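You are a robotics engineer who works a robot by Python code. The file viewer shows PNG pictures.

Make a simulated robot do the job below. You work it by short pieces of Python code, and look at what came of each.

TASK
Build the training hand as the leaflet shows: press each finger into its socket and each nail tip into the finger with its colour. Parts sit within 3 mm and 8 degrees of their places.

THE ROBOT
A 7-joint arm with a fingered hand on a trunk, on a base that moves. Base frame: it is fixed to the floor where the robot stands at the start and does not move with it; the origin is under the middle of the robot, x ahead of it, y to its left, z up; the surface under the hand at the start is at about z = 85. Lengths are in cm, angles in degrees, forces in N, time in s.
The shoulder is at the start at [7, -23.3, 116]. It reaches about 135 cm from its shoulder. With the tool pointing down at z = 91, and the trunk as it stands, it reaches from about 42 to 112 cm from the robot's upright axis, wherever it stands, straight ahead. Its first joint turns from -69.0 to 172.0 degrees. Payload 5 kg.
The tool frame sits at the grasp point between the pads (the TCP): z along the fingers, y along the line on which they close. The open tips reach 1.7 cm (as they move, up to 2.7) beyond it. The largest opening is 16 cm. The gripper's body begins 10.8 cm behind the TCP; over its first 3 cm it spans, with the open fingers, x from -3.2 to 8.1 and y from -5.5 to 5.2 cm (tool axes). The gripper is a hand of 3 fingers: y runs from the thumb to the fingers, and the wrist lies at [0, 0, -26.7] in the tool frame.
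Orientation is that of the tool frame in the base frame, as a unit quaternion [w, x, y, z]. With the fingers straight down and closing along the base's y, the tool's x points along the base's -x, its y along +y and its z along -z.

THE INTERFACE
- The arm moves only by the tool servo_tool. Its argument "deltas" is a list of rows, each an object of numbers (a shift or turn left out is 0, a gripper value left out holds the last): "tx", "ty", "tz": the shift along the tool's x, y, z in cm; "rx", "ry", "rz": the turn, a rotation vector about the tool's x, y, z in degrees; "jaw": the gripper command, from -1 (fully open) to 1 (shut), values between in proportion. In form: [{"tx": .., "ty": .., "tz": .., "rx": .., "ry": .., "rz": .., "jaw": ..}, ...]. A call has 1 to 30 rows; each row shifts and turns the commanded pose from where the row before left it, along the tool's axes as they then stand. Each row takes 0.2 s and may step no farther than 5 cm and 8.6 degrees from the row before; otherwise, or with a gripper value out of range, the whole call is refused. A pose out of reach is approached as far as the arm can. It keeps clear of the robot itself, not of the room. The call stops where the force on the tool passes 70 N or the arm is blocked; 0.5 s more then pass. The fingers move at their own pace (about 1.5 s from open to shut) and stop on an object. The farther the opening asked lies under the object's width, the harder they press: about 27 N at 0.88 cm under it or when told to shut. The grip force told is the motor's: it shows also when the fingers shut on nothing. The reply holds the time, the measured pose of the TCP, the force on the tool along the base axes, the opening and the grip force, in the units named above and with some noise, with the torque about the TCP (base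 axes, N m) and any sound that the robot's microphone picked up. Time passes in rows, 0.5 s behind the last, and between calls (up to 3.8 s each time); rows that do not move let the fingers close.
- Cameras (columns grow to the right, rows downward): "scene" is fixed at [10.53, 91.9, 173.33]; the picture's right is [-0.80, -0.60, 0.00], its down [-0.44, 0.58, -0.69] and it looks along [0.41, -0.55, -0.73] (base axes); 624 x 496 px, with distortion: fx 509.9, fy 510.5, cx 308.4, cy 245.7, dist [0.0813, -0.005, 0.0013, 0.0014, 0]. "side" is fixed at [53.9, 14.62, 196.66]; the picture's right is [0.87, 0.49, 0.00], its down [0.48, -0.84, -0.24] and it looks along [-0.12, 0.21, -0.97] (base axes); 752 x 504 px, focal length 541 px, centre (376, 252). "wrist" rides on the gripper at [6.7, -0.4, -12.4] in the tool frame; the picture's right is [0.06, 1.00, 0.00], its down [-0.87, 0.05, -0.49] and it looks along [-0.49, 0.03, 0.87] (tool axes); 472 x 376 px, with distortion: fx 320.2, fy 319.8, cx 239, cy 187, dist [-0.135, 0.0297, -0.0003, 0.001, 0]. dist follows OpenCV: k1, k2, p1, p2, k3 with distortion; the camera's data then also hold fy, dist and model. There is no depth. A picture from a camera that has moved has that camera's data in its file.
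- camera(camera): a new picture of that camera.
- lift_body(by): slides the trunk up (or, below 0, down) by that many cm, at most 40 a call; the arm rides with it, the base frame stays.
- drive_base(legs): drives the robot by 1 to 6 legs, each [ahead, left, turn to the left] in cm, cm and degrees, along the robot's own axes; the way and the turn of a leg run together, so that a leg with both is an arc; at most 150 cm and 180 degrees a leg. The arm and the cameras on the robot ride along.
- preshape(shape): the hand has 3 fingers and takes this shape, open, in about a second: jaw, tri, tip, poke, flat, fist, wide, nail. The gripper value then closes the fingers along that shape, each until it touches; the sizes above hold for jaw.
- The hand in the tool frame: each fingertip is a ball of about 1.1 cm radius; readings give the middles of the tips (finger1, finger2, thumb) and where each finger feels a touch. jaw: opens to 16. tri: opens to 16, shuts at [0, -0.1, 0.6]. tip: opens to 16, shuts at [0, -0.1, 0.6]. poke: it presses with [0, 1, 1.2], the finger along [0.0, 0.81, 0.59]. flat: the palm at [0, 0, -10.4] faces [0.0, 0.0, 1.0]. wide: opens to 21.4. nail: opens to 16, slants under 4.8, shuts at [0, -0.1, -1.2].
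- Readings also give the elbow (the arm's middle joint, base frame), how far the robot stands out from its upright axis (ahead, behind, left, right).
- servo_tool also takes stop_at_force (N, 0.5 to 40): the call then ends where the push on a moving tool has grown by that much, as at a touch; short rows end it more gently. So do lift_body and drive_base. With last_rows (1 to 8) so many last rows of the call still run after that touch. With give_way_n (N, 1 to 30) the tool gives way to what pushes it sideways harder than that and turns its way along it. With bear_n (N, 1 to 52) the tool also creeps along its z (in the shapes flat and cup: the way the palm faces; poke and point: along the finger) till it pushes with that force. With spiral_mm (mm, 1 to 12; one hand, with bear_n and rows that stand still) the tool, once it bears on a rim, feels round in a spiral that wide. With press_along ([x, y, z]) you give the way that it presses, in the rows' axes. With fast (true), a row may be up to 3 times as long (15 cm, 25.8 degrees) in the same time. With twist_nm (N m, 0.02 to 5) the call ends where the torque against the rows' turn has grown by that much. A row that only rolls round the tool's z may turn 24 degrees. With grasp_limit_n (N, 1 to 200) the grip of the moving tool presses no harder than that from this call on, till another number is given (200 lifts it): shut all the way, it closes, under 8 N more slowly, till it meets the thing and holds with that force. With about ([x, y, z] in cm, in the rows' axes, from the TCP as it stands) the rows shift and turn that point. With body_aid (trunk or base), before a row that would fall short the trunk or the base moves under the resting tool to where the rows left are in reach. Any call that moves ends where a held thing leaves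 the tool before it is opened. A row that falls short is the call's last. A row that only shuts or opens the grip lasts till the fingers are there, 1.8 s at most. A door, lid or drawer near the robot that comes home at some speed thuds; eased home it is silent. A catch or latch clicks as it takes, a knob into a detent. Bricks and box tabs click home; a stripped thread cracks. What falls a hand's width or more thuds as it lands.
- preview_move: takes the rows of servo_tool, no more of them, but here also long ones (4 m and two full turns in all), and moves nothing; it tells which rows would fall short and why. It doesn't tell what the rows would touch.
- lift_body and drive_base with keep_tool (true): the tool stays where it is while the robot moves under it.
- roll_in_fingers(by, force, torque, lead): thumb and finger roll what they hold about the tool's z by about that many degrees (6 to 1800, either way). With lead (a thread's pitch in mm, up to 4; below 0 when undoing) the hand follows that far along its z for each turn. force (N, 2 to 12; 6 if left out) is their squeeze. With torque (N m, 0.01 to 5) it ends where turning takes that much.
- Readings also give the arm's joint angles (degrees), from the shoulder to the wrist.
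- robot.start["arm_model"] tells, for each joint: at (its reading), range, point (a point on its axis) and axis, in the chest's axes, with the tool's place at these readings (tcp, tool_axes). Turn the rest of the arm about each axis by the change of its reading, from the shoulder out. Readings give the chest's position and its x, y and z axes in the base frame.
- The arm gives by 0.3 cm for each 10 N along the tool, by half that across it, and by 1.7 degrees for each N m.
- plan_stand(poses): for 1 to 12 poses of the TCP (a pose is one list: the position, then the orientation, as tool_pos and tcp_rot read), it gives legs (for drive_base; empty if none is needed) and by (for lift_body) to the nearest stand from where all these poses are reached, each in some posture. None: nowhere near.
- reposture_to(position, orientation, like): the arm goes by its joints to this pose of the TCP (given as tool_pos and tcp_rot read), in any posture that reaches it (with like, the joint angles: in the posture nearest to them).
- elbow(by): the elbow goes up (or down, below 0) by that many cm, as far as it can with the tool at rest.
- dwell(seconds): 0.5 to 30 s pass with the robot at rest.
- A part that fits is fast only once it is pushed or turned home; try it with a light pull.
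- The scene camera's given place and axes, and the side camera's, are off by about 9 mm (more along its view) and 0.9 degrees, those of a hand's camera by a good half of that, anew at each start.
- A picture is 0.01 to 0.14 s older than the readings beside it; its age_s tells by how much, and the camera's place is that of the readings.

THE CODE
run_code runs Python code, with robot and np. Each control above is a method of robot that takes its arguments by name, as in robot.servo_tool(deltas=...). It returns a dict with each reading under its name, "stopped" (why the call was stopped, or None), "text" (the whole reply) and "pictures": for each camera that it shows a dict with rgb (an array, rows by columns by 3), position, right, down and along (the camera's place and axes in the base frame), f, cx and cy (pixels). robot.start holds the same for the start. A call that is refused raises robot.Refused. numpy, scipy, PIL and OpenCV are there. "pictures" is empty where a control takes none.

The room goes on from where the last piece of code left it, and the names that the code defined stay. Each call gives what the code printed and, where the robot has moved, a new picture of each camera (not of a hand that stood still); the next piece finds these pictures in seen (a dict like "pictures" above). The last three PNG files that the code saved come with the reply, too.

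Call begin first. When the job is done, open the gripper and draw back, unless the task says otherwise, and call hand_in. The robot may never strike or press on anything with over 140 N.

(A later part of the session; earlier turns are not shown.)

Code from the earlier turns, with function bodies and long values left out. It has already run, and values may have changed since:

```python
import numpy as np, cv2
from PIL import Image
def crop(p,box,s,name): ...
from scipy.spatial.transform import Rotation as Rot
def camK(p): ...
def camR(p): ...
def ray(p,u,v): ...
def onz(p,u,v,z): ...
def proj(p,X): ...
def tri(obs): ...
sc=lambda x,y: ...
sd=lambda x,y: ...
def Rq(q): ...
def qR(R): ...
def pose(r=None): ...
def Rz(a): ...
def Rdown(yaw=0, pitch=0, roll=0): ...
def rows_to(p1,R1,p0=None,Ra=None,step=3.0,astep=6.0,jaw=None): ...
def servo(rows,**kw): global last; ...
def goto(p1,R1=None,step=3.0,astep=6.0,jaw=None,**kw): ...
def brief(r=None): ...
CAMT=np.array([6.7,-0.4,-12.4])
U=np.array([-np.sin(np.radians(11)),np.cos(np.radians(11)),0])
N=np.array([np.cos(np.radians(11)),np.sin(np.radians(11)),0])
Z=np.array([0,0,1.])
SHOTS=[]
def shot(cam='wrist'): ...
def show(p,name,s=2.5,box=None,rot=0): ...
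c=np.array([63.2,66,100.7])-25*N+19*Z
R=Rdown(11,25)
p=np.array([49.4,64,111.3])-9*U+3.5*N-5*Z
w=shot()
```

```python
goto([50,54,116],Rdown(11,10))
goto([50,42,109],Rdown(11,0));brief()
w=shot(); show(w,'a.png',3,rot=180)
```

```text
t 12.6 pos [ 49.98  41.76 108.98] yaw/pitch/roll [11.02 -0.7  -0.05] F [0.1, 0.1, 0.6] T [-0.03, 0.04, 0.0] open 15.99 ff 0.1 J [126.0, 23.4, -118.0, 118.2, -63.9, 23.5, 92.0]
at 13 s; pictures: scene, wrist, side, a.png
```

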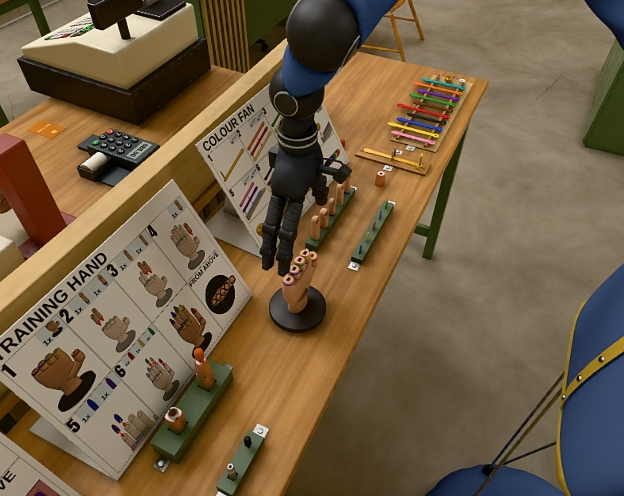

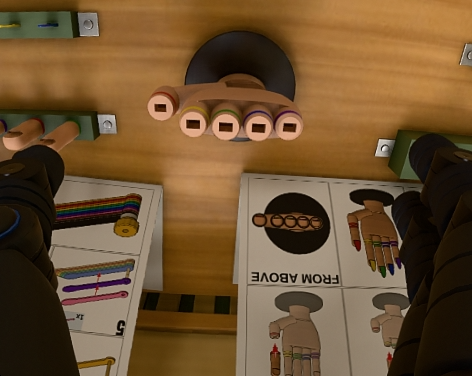

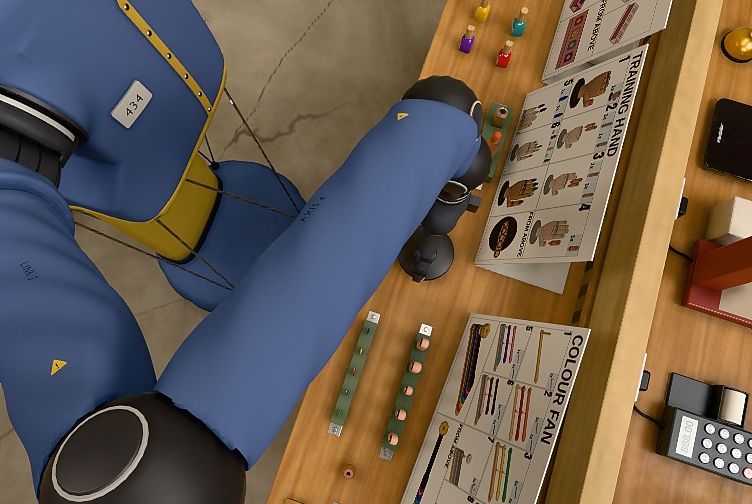

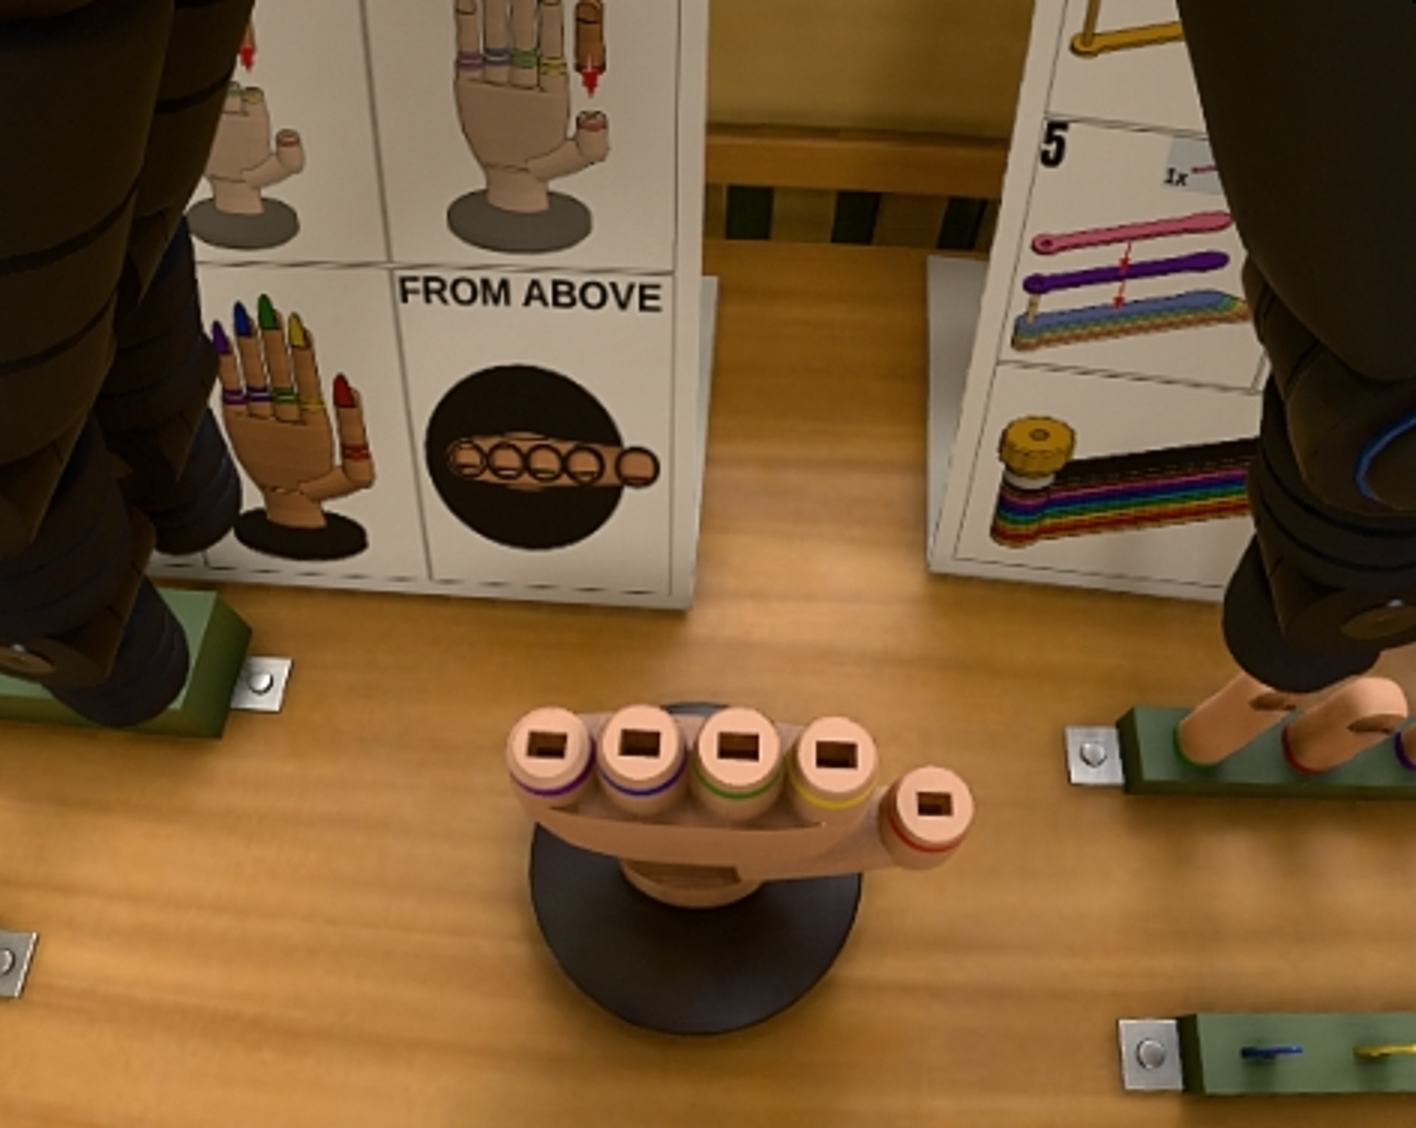

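```python
def W(n,u,z): return n*N+u*U+z*Z
def L(p): p=np.asarray(p); return np.stack([p@N,p@U,p[...,2]],-1)
goto(W(57,31.7,113),Rdown(11,0))
print(robot.preview_move(deltas=rows_to(W(57,31.7,113),Rdown(101)))['text'])
goto(W(57,31.7,113),Rdown(101,0));brief()
last=robot.preshape(shape='tip');print(last['text'])
for j in [0,0.5,0.7,0.8,0.9,1]:
    servo([{'jaw':j}]);print(j,last['opening'],last['fingertips'],last['finger_force'])
    if j==0.7: w=shot(); show(w,'a.png',2.5)
```

```text
every row is in reach
fingertips at the last pose, as now bent (base frame): [[41.2, 38.8, 112.2], [40.6, 41.7, 112.2], [58.8, 43.7, 112.4]]
t 16.9 pos [ 49.9   41.94 112.98] yaw/pitch/roll [101.03   0.16  -0.02] F [0.8, -0.1, 0.2] T [0.02, 0.01, 0.01] open 15.99 ff 0.1 J [134.0, 21.3, -123.6, 118.5, -57.3, 28.2, 3.3]
t: 17.8
tool_pos: [49.93, 41.98, 112.98]
tcp_rot: [-0.001, 0.771, -0.637, -0.001]
ft_force: [0.0, 0.0, 0.2]
wrist_torque: [-0.02, -0.01, -0.01]
opening: 15.99
finger_force: 0.1
shape: tip
fingertips: [[1.5, 9.05, 0.61], [-1.46, 9.02, 0.59], [0.01, -9.19, 0.64]]
joint angles: [134.0, 21.2, -123.6, 118.4, -57.3, 28.3, 3.4]
elbow: [39.66, 2.81, 166.21]
trunk travel left (down, up): [-69.8, 24.2]
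robot x, y, heading: [-14.23, 34.0, 10.9]
stands out: [74.9, 28.0, 28.0, 50.3]
chest position: [-13.57, 33.6, 130.71]
chest axes: [[0.9815, 0.1912, -0.0042], [-0.1912, 0.9816, 0.0027], [0.0046, -0.0019, 1.0]]
0 8.07 [[1.56, 4.99, 0.61], [-1.5, 5.08, 0.51], [-0.03, -5.37, 0.53]] 0.1
0.5 3.96 [[1.48, 2.95, 0.61], [-1.52, 3.08, 0.62], [0.0, -2.88, 0.39]] 0.0
0.7 2.27 [[1.51, 2.17, 0.68], [-1.56, 2.16, 0.68], [0.0, -2.32, 0.49]] 0.0
0.8 1.69 [[1.51, 1.72, 0.55], [-1.46, 1.74, 0.58], [0.06, -1.96, 0.37]] 0.1
0.9 0.83 [[1.56, 1.26, 0.61], [-1.59, 1.34, 0.62], [-0.05, -1.4, 0.32]] 0.0
1 0.01 [[1.48, 0.5, 0.5], [-1.48, 0.56, 0.43], [-0.01, -0.57, 0.3]] 27.4
at 26 s; pictures: scene, wrist, side, a.png
```

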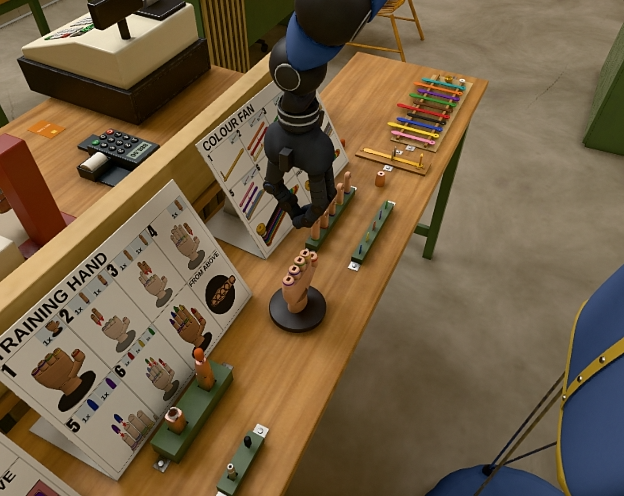

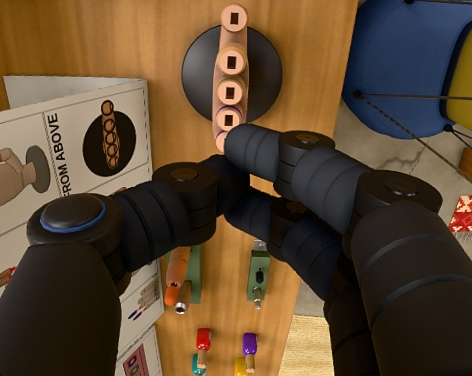

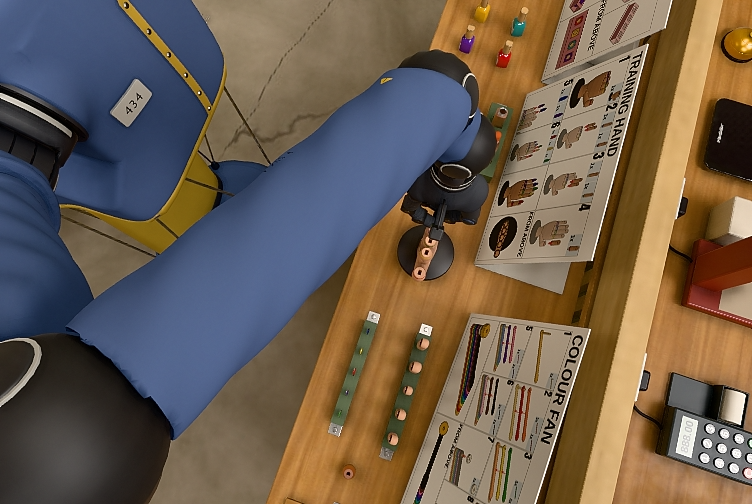

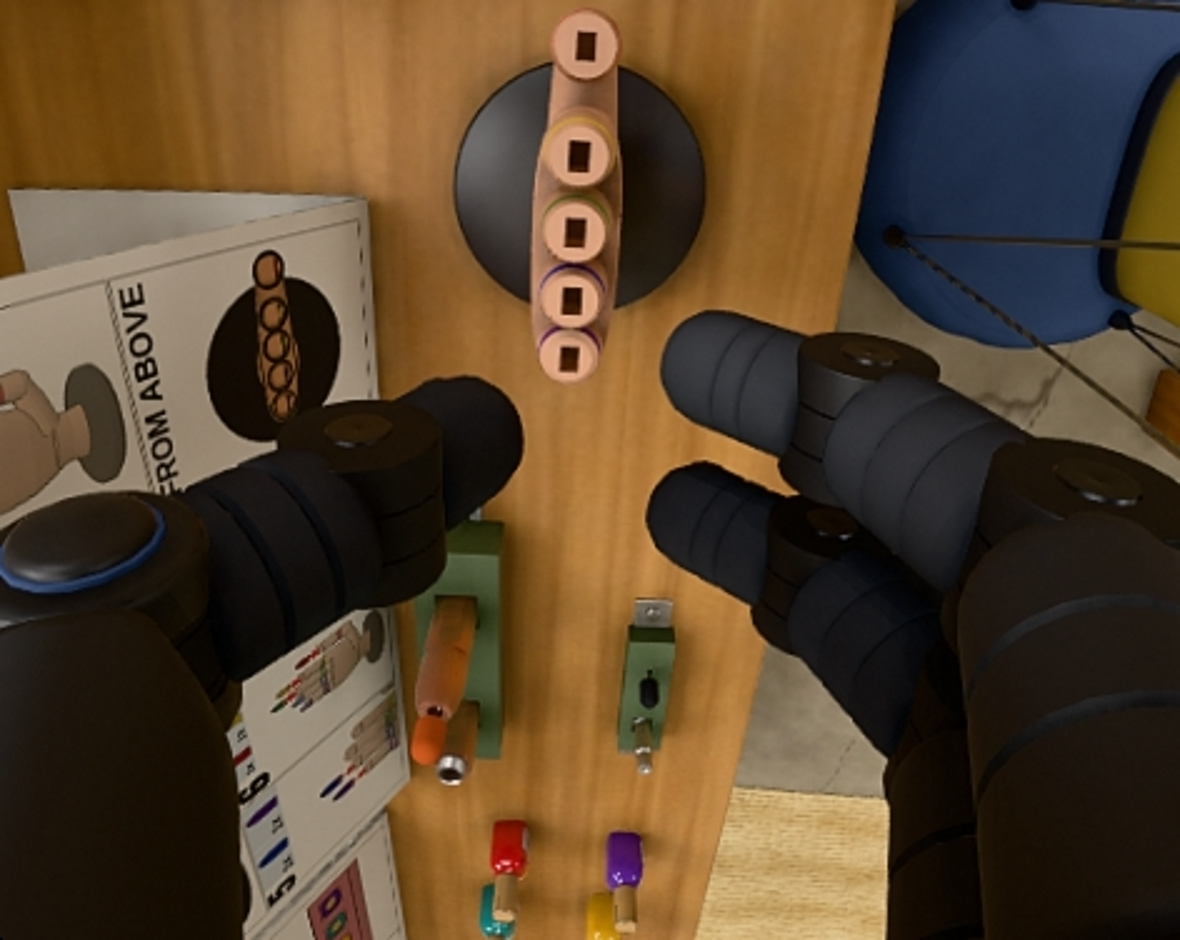

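```python
ims=[]
for sh in ['nail','tri','jaw']:
    last=robot.preshape(shape=sh);print(sh)
    for j in [0.4,0.6,0.75,0.9,1]:
        servo([{'jaw':j}]);print(j,last['opening'],last['fingertips'],last['finger_force'])
        if j in (0.75,1): w=shot(); ims.append(w['rgb'])
Image.fromarray(np.vstack([np.hstack(ims[0::2]),np.hstack(ims[1::2])])).save('a.png')
print(last['text'])
servo([{'jaw':-1}])
```

```text
nail
0.4 4.8 [[1.44, 3.42, -1.2], [-1.49, 3.35, -1.21], [0.03, -3.56, -1.33]] 0.0
0.6 3.04 [[1.51, 2.56, -1.2], [-1.56, 2.57, -1.13], [0.04, -2.67, -1.27]] 0.0
0.75 1.98 [[1.49, 2.09, -1.06], [-1.49, 2.09, -1.17], [0.01, -2.13, -1.31]] 0.1
0.9 0.91 [[1.52, 1.47, -1.21], [-1.5, 1.37, -1.22], [0.02, -1.69, -1.46]] 0.2
1 0.01 [[1.48, 0.44, -1.39], [-1.55, 0.45, -1.37], [-0.01, -0.82, -1.57]] 26.6
tri
0.4 4.73 [[1.5, 3.37, 0.61], [-1.5, 3.43, 0.7], [-0.01, -3.56, 0.46]] 0.0
0.6 3.1 [[1.49, 2.63, 0.66], [-1.56, 2.54, 0.52], [0.01, -2.72, 0.47]] 0.0
0.75 2.04 [[1.46, 1.96, 0.63], [-1.5, 1.99, 0.61], [-0.02, -2.12, 0.36]] 0.1
0.9 0.83 [[1.54, 1.18, 0.55], [-1.48, 1.18, 0.56], [0.03, -1.38, 0.35]] 0.1
1 0.02 [[1.49, 0.55, 0.4], [-1.51, 0.56, 0.38], [-0.08, -0.38, 0.17]] 26.3
jaw
0.4 4.36 [[1.5, 2.89, 0.47], [-1.51, 2.86, 0.52], [0.04, -3.07, 0.27]] 0.0
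0.6 3.29 [[1.46, 2.64, 0.6], [-1.5, 2.6, 0.56], [-0.1, -2.8, 0.54]] 0.1
0.75 1.99 [[1.48, 1.88, 0.57], [-1.48, 1.91, 0.62], [-0.08, -1.85, 0.41]] 0.0
0.9 0.68 [[1.55, 0.85, 0.34], [-1.49, 0.97, 0.37], [-0.04, -0.92, 0.16]] 0.1
1 0.0 [[1.53, 0.47, 0.43], [-1.51, 0.5, 0.39], [0.05, -0.44, 0.26]] 26.6
t: 48.9
tool_pos: [49.93, 41.99, 112.98]
tcp_rot: [-0.001, 0.771, -0.637, -0.001]
ft_force: [0.4, -0.4, -0.3]
mean force: [0.1, 0.13, 0.06]
wrist_torque: [-0.01, 0.03, 0.03]
opening: 0.0
finger_force: 26.6
shape: jaw
fingertips: [[1.53, 0.47, 0.43], [-1.51, 0.5, 0.39], [0.05, -0.44, 0.26]]
joint angles: [134.0, 21.2, -123.6, 118.4, -57.3, 28.3, 3.4]
elbow: [39.66, 2.81, 166.21]
joints allow a turn about the tool's z of: [170.0, -180.0]
trunk travel left (down, up): [-69.8, 24.2]
robot x, y, heading: [-14.23, 34.0, 10.9]
stands out: [70.9, 28.0, 28.0, 50.3]
chest position: [-13.57, 33.61, 130.71]
chest axes: [[0.9815, 0.1912, -0.0042], [-0.1912, 0.9816, 0.0027], [0.0046, -0.0019, 1.0]]
at 50 s; pictures: scene, wrist, side, a.png
```

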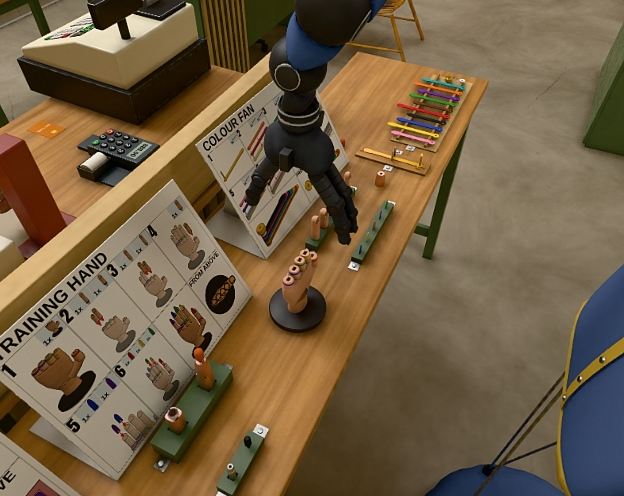

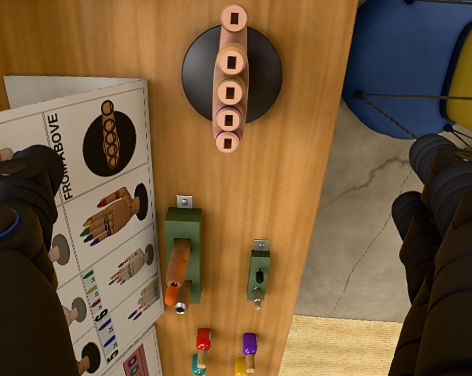

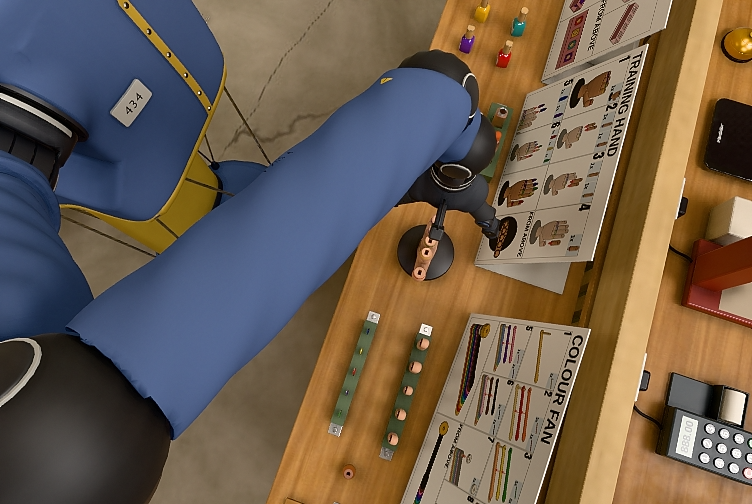

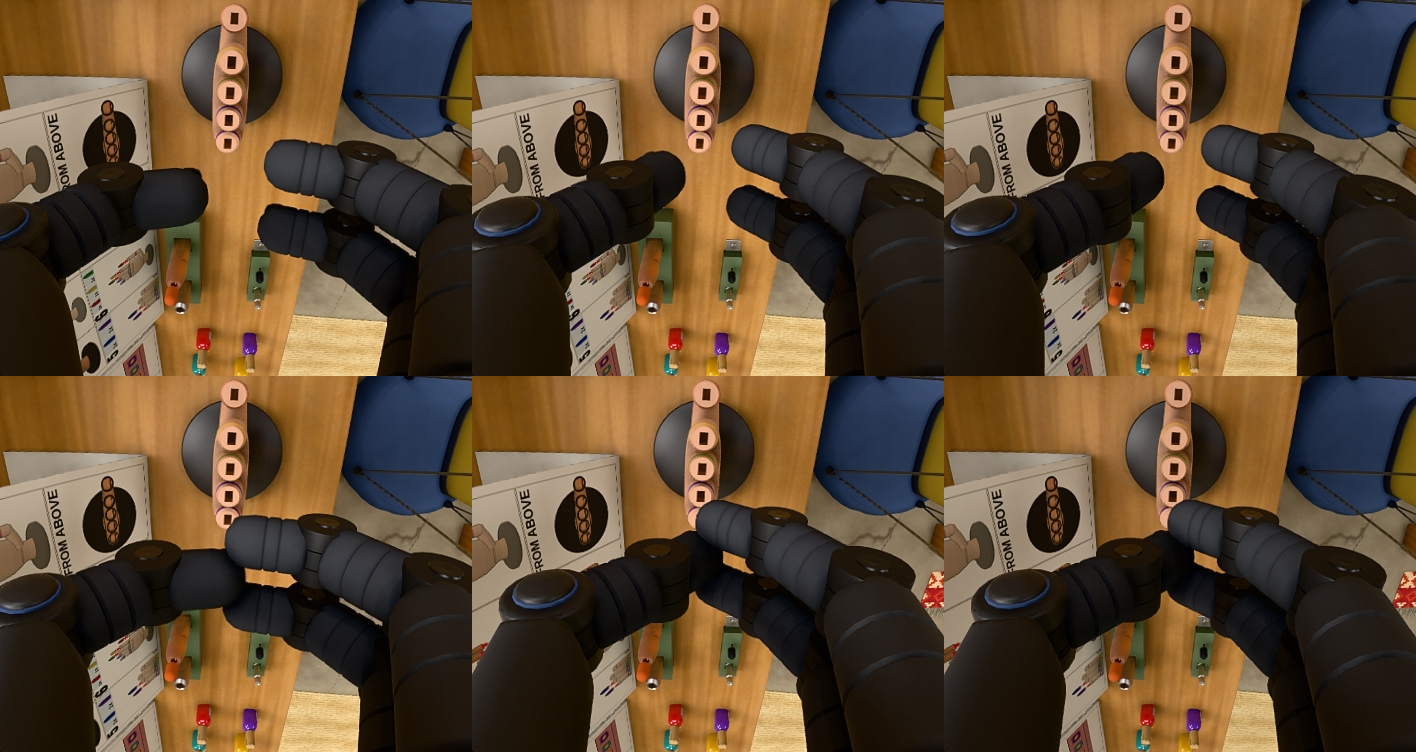

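```python
CAL=[]
def look(p,R,tag=None,lst=None):
    goto(p,R); servo([{}]); w=shot(); w['tag']=tag
    (CAL if lst is None else lst).append(w); brief(); return w
views=[((57,34,108),(101,0,0)),((60,37,109),(101,0,0)),((54,37,109),(101,0,0)),((57,31,110),(101,-20,0)),((57,36,116),(101,0,15)),((57,36,116),(101,0,-15)),
((57,33,109),(146,0,0)),((57,33,109),(56,0,0)),((57,31,108),(11,0,0)),((53,31,110),(11,15,0)),((60,31,112),(11,-10,0)),((57,31,110),(-30,0,0))]
for (n,u,z),(a,b,c) in views:
    t=robot.preview_move(deltas=rows_to(W(n,u,z),Rdown(a,b,c)))['text']
    if not t.startswith('every'): print('skip',n,u,z,a,b,c,t[:150]); continue
    look(W(n,u,z),Rdown(a,b,c))
def sheet(ims,name,cols=4,s=1):
    ims=list(ims)
    while len(ims)%cols: ims.append(np.zeros_like(ims[0]))
    im=Image.fromarray(np.vstack([np.hstack(ims[i:i+cols]) for i in range(0,len(ims),cols)]))
    im.resize((int(im.width*s),int(im.height*s)),Image.BICUBIC).save(name)
sheet([w['rgb'] for w in CAL],'a.png')
```

```text
t 51.7 pos [ 49.31  44.29 107.91] yaw/pitch/roll [100.87   0.16  -0.02] F [0.2, 0.5, 0.0] T [-0.01, -0.01, 0.03] open 15.96 ff 0.1 J [129.9, 18.5, -124.1, 118.3, -55.3, 24.0, 5.9]
t 53.1 pos [ 51.71  47.8  109.08] yaw/pitch/roll [100.87  -0.18  -0.15] F [-0.2, 0.3, 0.3] T [-0.02, -0.01, -0.01] open 15.96 ff 0.0 J [129.7, 14.8, -124.1, 112.6, -55.4, 26.7, 4.5]
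t 54.3 pos [ 46.12  46.44 108.87] yaw/pitch/roll [100.87   0.25   0.06] F [0.0, 0.2, -0.2] T [0.0, -0.03, -0.06] open 15.96 ff 0.1 J [130.5, 16.6, -121.5, 120.0, -55.2, 24.6, 10.4]
t 56.5 pos [ 50.04  41.31 110.13] yaw/pitch/roll [101.01 -20.15  -0.19] F [0.2, 0.4, 0.0] T [0.0, -0.01, 0.0] open 15.96 ff 0.0 J [134.4, 5.6, -128.5, 113.8, -66.5, 31.4, 3.1]
t 58.4 pos [ 49.14  46.04 115.99] yaw/pitch/roll [101.05   0.07  15.1 ] F [-0.4, -0.1, 0.8] T [0.03, -0.03, 0.0] open 15.96 ff 0.1 J [131.8, 15.5, -123.0, 106.1, -60.5, 47.9, -2.9]
t 60.3 pos [ 49.06  46.44 115.82] yaw/pitch/roll [100.97   0.04 -14.86] F [-0.1, 0.5, 0.3] T [-0.02, -0.04, 0.0] open 15.96 ff 0.1 J [137.3, 17.5, -119.3, 123.7, -58.2, 15.7, 12.7]
t 63.1 pos [ 49.65  43.26 109.15] yaw/pitch/roll [145.92  -0.11  -0.03] F [0.1, 0.5, 0.0] T [-0.01, -0.02, 0.01] open 15.96 ff 0.1 J [133.0, 18.0, -127.1, 118.3, -52.6, 26.0, -39.3]
t 67.4 pos [ 49.73  43.37 109.1 ] yaw/pitch/roll [56.31  0.16  0.05] F [0.0, -0.2, -0.3] T [-0.01, -0.01, 0.0] open 15.96 ff 0.1 J [127.5, 21.2, -119.4, 117.9, -61.3, 23.7, 48.5]
t 69.7 pos [ 49.95  41.2  107.77] yaw/pitch/roll [10.78 -0.14 -0.22] F [1.1, 0.0, 0.0] T [0.01, 0.0, -0.02] open 15.96 ff 0.0 J [124.8, 24.1, -117.6, 118.9, -64.6, 21.6, 92.1]
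t 71.0 pos [ 46.16  40.55 110.  ] yaw/pitch/roll [11.09 15.02  0.16] F [0.5, -0.8, -1.2] T [0.02, -0.03, 0.02] open 15.96 ff 0.0 J [129.3, 24.5, -115.3, 132.4, -64.7, 6.5, 104.3]
t 72.9 pos [ 52.97  41.99 112.22] yaw/pitch/roll [10.95 -9.9   0.14] F [-0.2, 0.1, 0.2] T [0.0, 0.01, -0.01] open 15.96 ff 0.0 J [125.4, 21.9, -118.3, 107.5, -68.6, 36.5, 82.0]
t 75.2 pos [ 50.02  41.32 109.85] yaw/pitch/roll [-29.8    0.25  -0.05] F [-0.3, 0.5, 0.5] T [-0.01, 0.0, 0.02] open 15.96 ff 0.0 J [123.9, 25.2, -113.8, 118.3, -68.5, 22.5, 131.8]
at 75 s; pictures: scene, wrist, side, a.png
```

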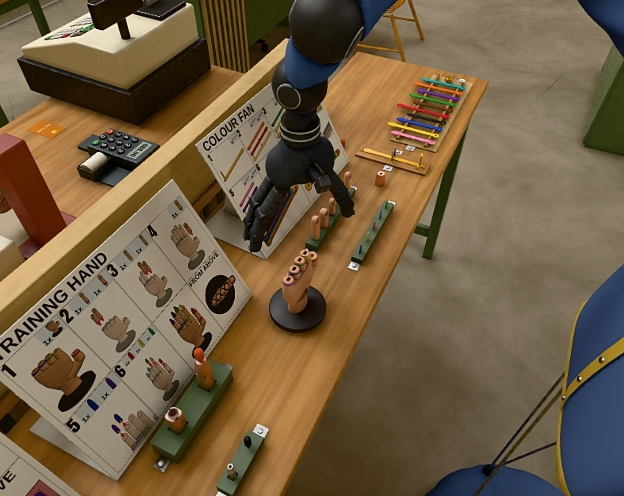

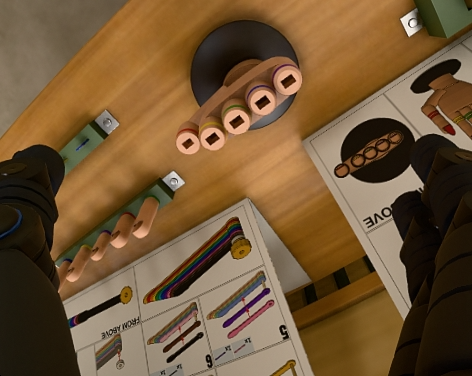

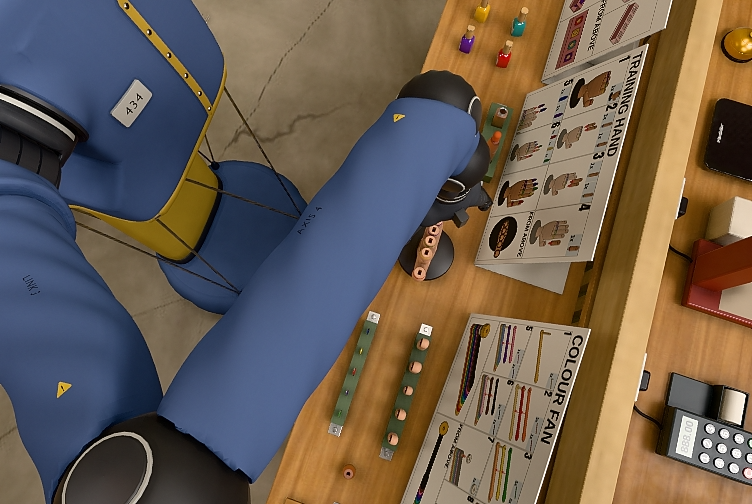

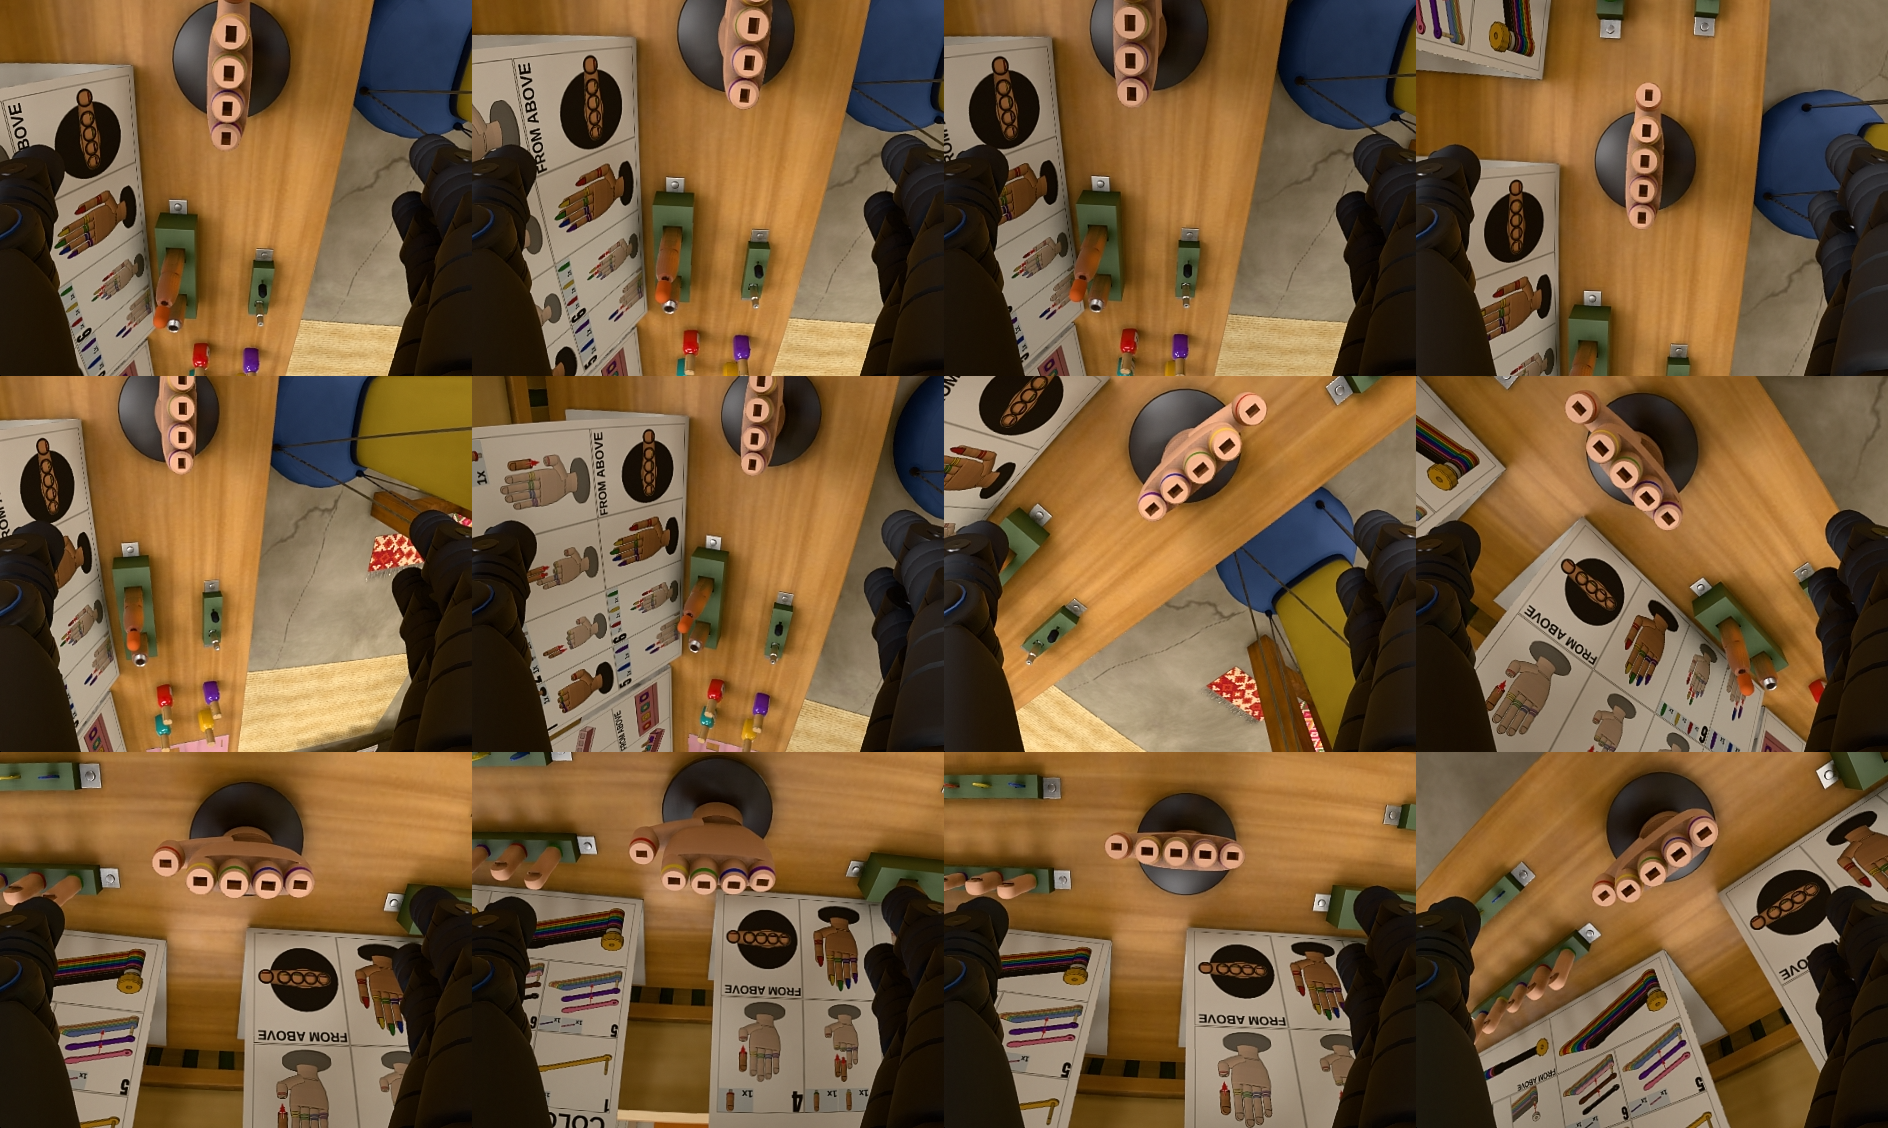

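```python
from scipy.optimize import least_squares
from scipy import ndimage as ndi
# nominal mount
ts=[];Rs=[]
for w in CAL:
    p,R=w['tool']; ts.append(R.T@(w['position']-p)); Rs.append(R.T@camR(w).T)
print(np.mean(ts,0),np.std(ts,0)); Rm=Rot.from_matrix(Rs).mean(); print(Rm.as_matrix().T,(Rot.from_matrix(Rs)*Rm.inv()).as_rotvec(degrees=True).std(0))
T0=np.mean(ts,0);RM0=Rm.as_matrix()
def holes(w):
    im=cv2.resize(w['rgb'],None,fx=4,fy=4,interpolation=cv2.INTER_CUBIC).astype(float)
    r=im[...,0]
    lab,n=ndi.label(r<150); out=[]
    for i,sl in enumerate(ndi.find_objects(lab)):
        m=lab[sl]==i+1;a=m.sum()/16
        if 25<a<300 and sl[0].start>8 and sl[1].start>8:
            big=(slice(max(sl[0].start-12,0),sl[0].stop+12),slice(max(sl[1].start-12,0),sl[1].stop+12))
            mm=lab[big]==i+1
            ring=ndi.binary_dilation(mm,iterations=10)&~ndi.binary_dilation(mm,iterations=5)
            c=im[big][ring].mean(0)
            if c[0]>190 and 1.25<c[0]/c[1]<1.6 and c[2]>100 and a>0.55*m.size/16*0.8:
                y,x=ndi.center_of_mass(m); out.append(((x+sl[1].start+.5)/4-.5,(y+sl[0].start+.5)/4-.5))
    return np.array(out)
SK0=np.array([[49.09,46.52,101.4],[49.5,44.26,102.06],[49.9,42.04,102.41],[50.32,39.84,102.13],[50.85,36.78,98.3]])
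for w in CAL:
    h=holes(w);w['h']=h;print(h.round(1).tolist(), proj(w,SK0).round(0).tolist())
```

```text
[  6.6   -0.46 -12.38] [0.08 0.11 0.09]
[[ 0.06  1.    0.  ]
 [-0.87  0.06 -0.49]
 [-0.49  0.03  0.87]] [0.08 0.06 0.09]
[[230.6, 33.5], [228.5, 72.8], [226.9, 108.3], [225.6, 138.0]] [[235.0, 161.0], [238.0, 131.0], [240.0, 95.0], [243.0, 53.0], [247.0, -5.0]]
[[281.1, 25.2], [276.8, 62.3], [272.2, 95.0]] [[284.0, 116.0], [290.0, 82.0], [297.0, 43.0], [301.0, -0.0], [298.0, -51.0]]
[[185.5, 22.4], [185.9, 60.2], [187.1, 93.5]] [[195.0, 116.0], [194.0, 81.0], [194.0, 42.0], [196.0, -2.0], [205.0, -53.0]]
[[232.3, 94.8], [230.1, 130.1], [228.4, 160.8], [226.8, 190.3], [225.4, 217.3]] [[233.0, 235.0], [236.0, 207.0], [238.0, 176.0], [240.0, 143.0], [242.0, 102.0]]
[[182.3, 32.2], [181.8, 60.9], [181.2, 86.7]] [[196.0, 101.0], [198.0, 74.0], [200.0, 45.0], [200.0, 13.0], [194.0, -29.0]]
[[285.0, 33.9], [282.1, 62.4], [279.8, 88.2]] [[285.0, 102.0], [288.0, 76.0], [291.0, 46.0], [295.0, 14.0], [306.0, -26.0]]
[[308.3, 34.1], [282.5, 69.7], [256.2, 93.3], [230.8, 114.6], [207.7, 132.6]] [[204.0, 154.0], [228.0, 137.0], [256.0, 117.0], [284.0, 92.0], [312.0, 51.0]]
[[162.8, 32.0], [184.5, 71.8], [208.1, 98.5], [230.8, 122.0], [251.6, 142.0]] [[269.0, 157.0], [248.0, 137.0], [224.0, 112.0], [199.0, 83.0], [174.0, 37.0]]
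[[165.1, 111.0], [199.8, 128.9], [233.6, 132.2], [299.8, 132.4], [267.8, 133.3]] [[325.0, 138.0], [291.0, 139.0], [254.0, 138.0], [217.0, 134.0], [177.0, 112.0]]
[[169.2, 101.4], [201.4, 128.5], [290.1, 130.0], [231.4, 132.4], [261.4, 132.6]] [[310.0, 143.0], [279.0, 146.0], [248.0, 147.0], [216.0, 143.0], [180.0, 111.0]]
[[172.1, 94.2], [202.7, 98.7], [231.7, 100.5], [260.7, 102.2], [288.2, 103.6]] [[309.0, 101.0], [280.0, 99.0], [249.0, 96.0], [217.0, 94.0], [182.0, 89.0]]
[[287.8, 80.9], [262.2, 102.0], [236.4, 121.6], [212.0, 138.3], [187.5, 143.2]] [[304.0, 73.0], [275.0, 97.0], [246.0, 118.0], [219.0, 137.0], [191.0, 141.0]]
at 75 s; pictures: none, as the robot has not moved
```

```python
OBS=[]
for i,w in enumerate(CAL):
    pr=proj(w,SK0); d=pr[-1]-pr[0]
    h=w['h'][np.argsort(w['h']@d)]
    for k,uv in enumerate(h): OBS.append((i,k,uv))
def toolpose_from_cam(w):
    Rc=camR(w).T; u,s,vt=np.linalg.svd(Rc); Rc=u@vt
    R=Rc@RM0.T; return w['position']-R@T0,R
def fix(w,he=None,dp=None,src='cam'):
    he=HE if he is None else he
    p,R=toolpose_from_cam(w) if src=='cam' else w['tool']
    if dp is not None: p=p+dp[:3]; R=Rot.from_rotvec(dp[3:],degrees=True).as_matrix()@R
    Rc=R@Rot.from_rotvec(he[3:6],degrees=True).as_matrix()@RM0
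    q=dict(w); q['position']=p+R@(T0+he[:3]); q['right'],q['down'],q['along']=Rc.T
    return q
for src in ['cam','tool']:
    def res(x):
        X=x[6:].reshape(5,3); ws=[fix(w,x[:6],src=src) for w in CAL]
        return np.concatenate([proj(ws[i],X[k])[0]-uv for i,k,uv in OBS])
    s=least_squares(res,np.r_[np.zeros(6),SK0.ravel()])
    print(src,'rms',np.sqrt((s.fun**2).mean()),s.x[:6]); print(L(s.x[6:].reshape(5,3)))
    r=s.fun.reshape(-1,2)
    print(np.array([r[[o[0]==i for o in OBS]].mean(0) for i in range(len(CAL))]).T)
for w in CAL:
    a,b=toolpose_from_cam(w);print(a-w['tool'][0],Rot.from_matrix(b@w['tool'][1].T).as_rotvec(degrees=True))
```

```text
cam rms 0.8163902807247752 [-0.12 -0.01  0.21 -0.8   0.44  0.21]
[[57.52 35.43 99.06]
 [57.51 33.14 99.67]
 [57.49 30.86 99.88]
 [57.46 28.57 99.57]
 [57.42 25.46 95.75]]
[[ 0.63 -1.26  1.09 -0.24  1.61  0.49 -0.94 -0.74  1.57 -0.05 -0.43 -0.85]
 [-0.63 -0.55  1.46  0.62 -0.72 -1.18 -0.09 -0.66  0.09  0.63  0.63 -0.13]]
tool rms 0.49288979462811255 [ 0.04  0.26  0.35 -0.3   0.15  0.47]
[[57.44 35.35 99.05]
 [57.42 33.08 99.65]
 [57.4  30.8  99.84]
 [57.39 28.53 99.53]
 [57.36 25.43 95.72]]
[[ 0.18 -0.06  0.31 -0.31 -0.36  0.65 -0.65  0.68 -0.13 -0.14 -0.33  0.4 ]
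 [ 0.08 -0.79  0.48 -0.26  0.9  -0.33  0.24 -1.08  0.79  0.17 -0.1   0.03]]
[0.02 0.02 0.1 ] [-0.02 -0.1   0.04]
[-0.08 -0.   -0.08] [-0.01 -0.11  0.03]
[ 0.07 -0.03 -0.06] [-0.1   0.    0.01]
[ 0.11 -0.09  0.04] [0.05 0.16 0.01]
[ 0.16  0.2  -0.1 ] [ 0.01 -0.04  0.08]
[ 0.08  0.12 -0.02] [ 0.08  0.07 -0.09]
[0.08 0.01 0.04] [-0.06  0.05 -0.12]
[-0.08  0.11 -0.13] [-0.1   0.03 -0.19]
[-0.02 -0.01  0.18] [-0.04 -0.13  0.1 ]
[ 0.01  0.06 -0.08] [ 0.05 -0.02 -0.04]
[-0.05  0.08 -0.  ] [-0.05  0.    0.15]
[0.03 0.2  0.14] [ 0.08 -0.04  0.02]
at 75 s; pictures: none, as the robot has not moved
```

```python
HE=s.x[:6].copy(); SK=s.x[6:].reshape(5,3).copy()
def avgpose(n=4):
    global last
    ps=[];qs=[]
    for i in range(n):
        last=robot.dwell(seconds=0.5); p,R=pose(); ps.append(p);qs.append(R)
    return np.mean(ps,0),Rot.from_matrix(qs).mean().as_matrix(),np.std(ps,0),(Rot.from_matrix(qs)*Rot.from_matrix(qs).mean().inv()).as_rotvec(degrees=True).std(0)
print(avgpose(8))
def fx(w): return fix(w,HE,src='tool')
def shotavg(n=3,nim=3):
    p,R,_,_=avgpose(n)
    ws=[robot.camera(camera='wrist')['pictures']['wrist'] for i in range(nim)]
    w=dict(ws[-1]); w['rgb']=np.mean([x['rgb'].astype(float) for x in ws],0).round().astype(np.uint8); w['tool']=(p,R)
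    SHOTS.append(w); return fx(w)
def look(p,R,lst=None):
    goto(p,R); w=shotavg()
    if lst is not None: lst.append(w)
    brief(); return w
RK=[]
goto(W(57,20,112),Rdown(11))
w=look(W(60,6,101),Rdown(11,0),RK); show(w,'a.png',3,rot=180)
w=look(W(52,6,98),Rdown(11,20),RK); show(w,'b.png',3,rot=180)
```

```text
(array([ 50.01,  41.33, 109.86]), array([[-0.87,  0.5 ,  0.  ],
       [ 0.5 ,  0.87, -0.  ],
       [-0.  , -0.  , -1.  ]]), array([0., 0., 0.]), array([0., 0., 0.]))
t 84.4 pos [ 57.72  17.33 101.28] yaw/pitch/roll [10.78 -0.    0.  ] F [0.2, -1.1, 0.9] T [0.01, 0.03, 0.02] open 15.96 ff 0.0 J [125.0, 45.6, -129.9, 118.2, -67.4, 14.4, 67.3]
t 87.2 pos [49.67 15.48 97.92] yaw/pitch/roll [11.21 19.79 -0.09] F [-0.1, 0.3, 0.1] T [0.05, 0.03, 0.03] open 15.96 ff 0.1 J [120.1, 57.0, -124.9, 140.2, -68.5, -16.2, 78.2]
at 87 s; pictures: scene, wrist, side, a.png, b.png
```

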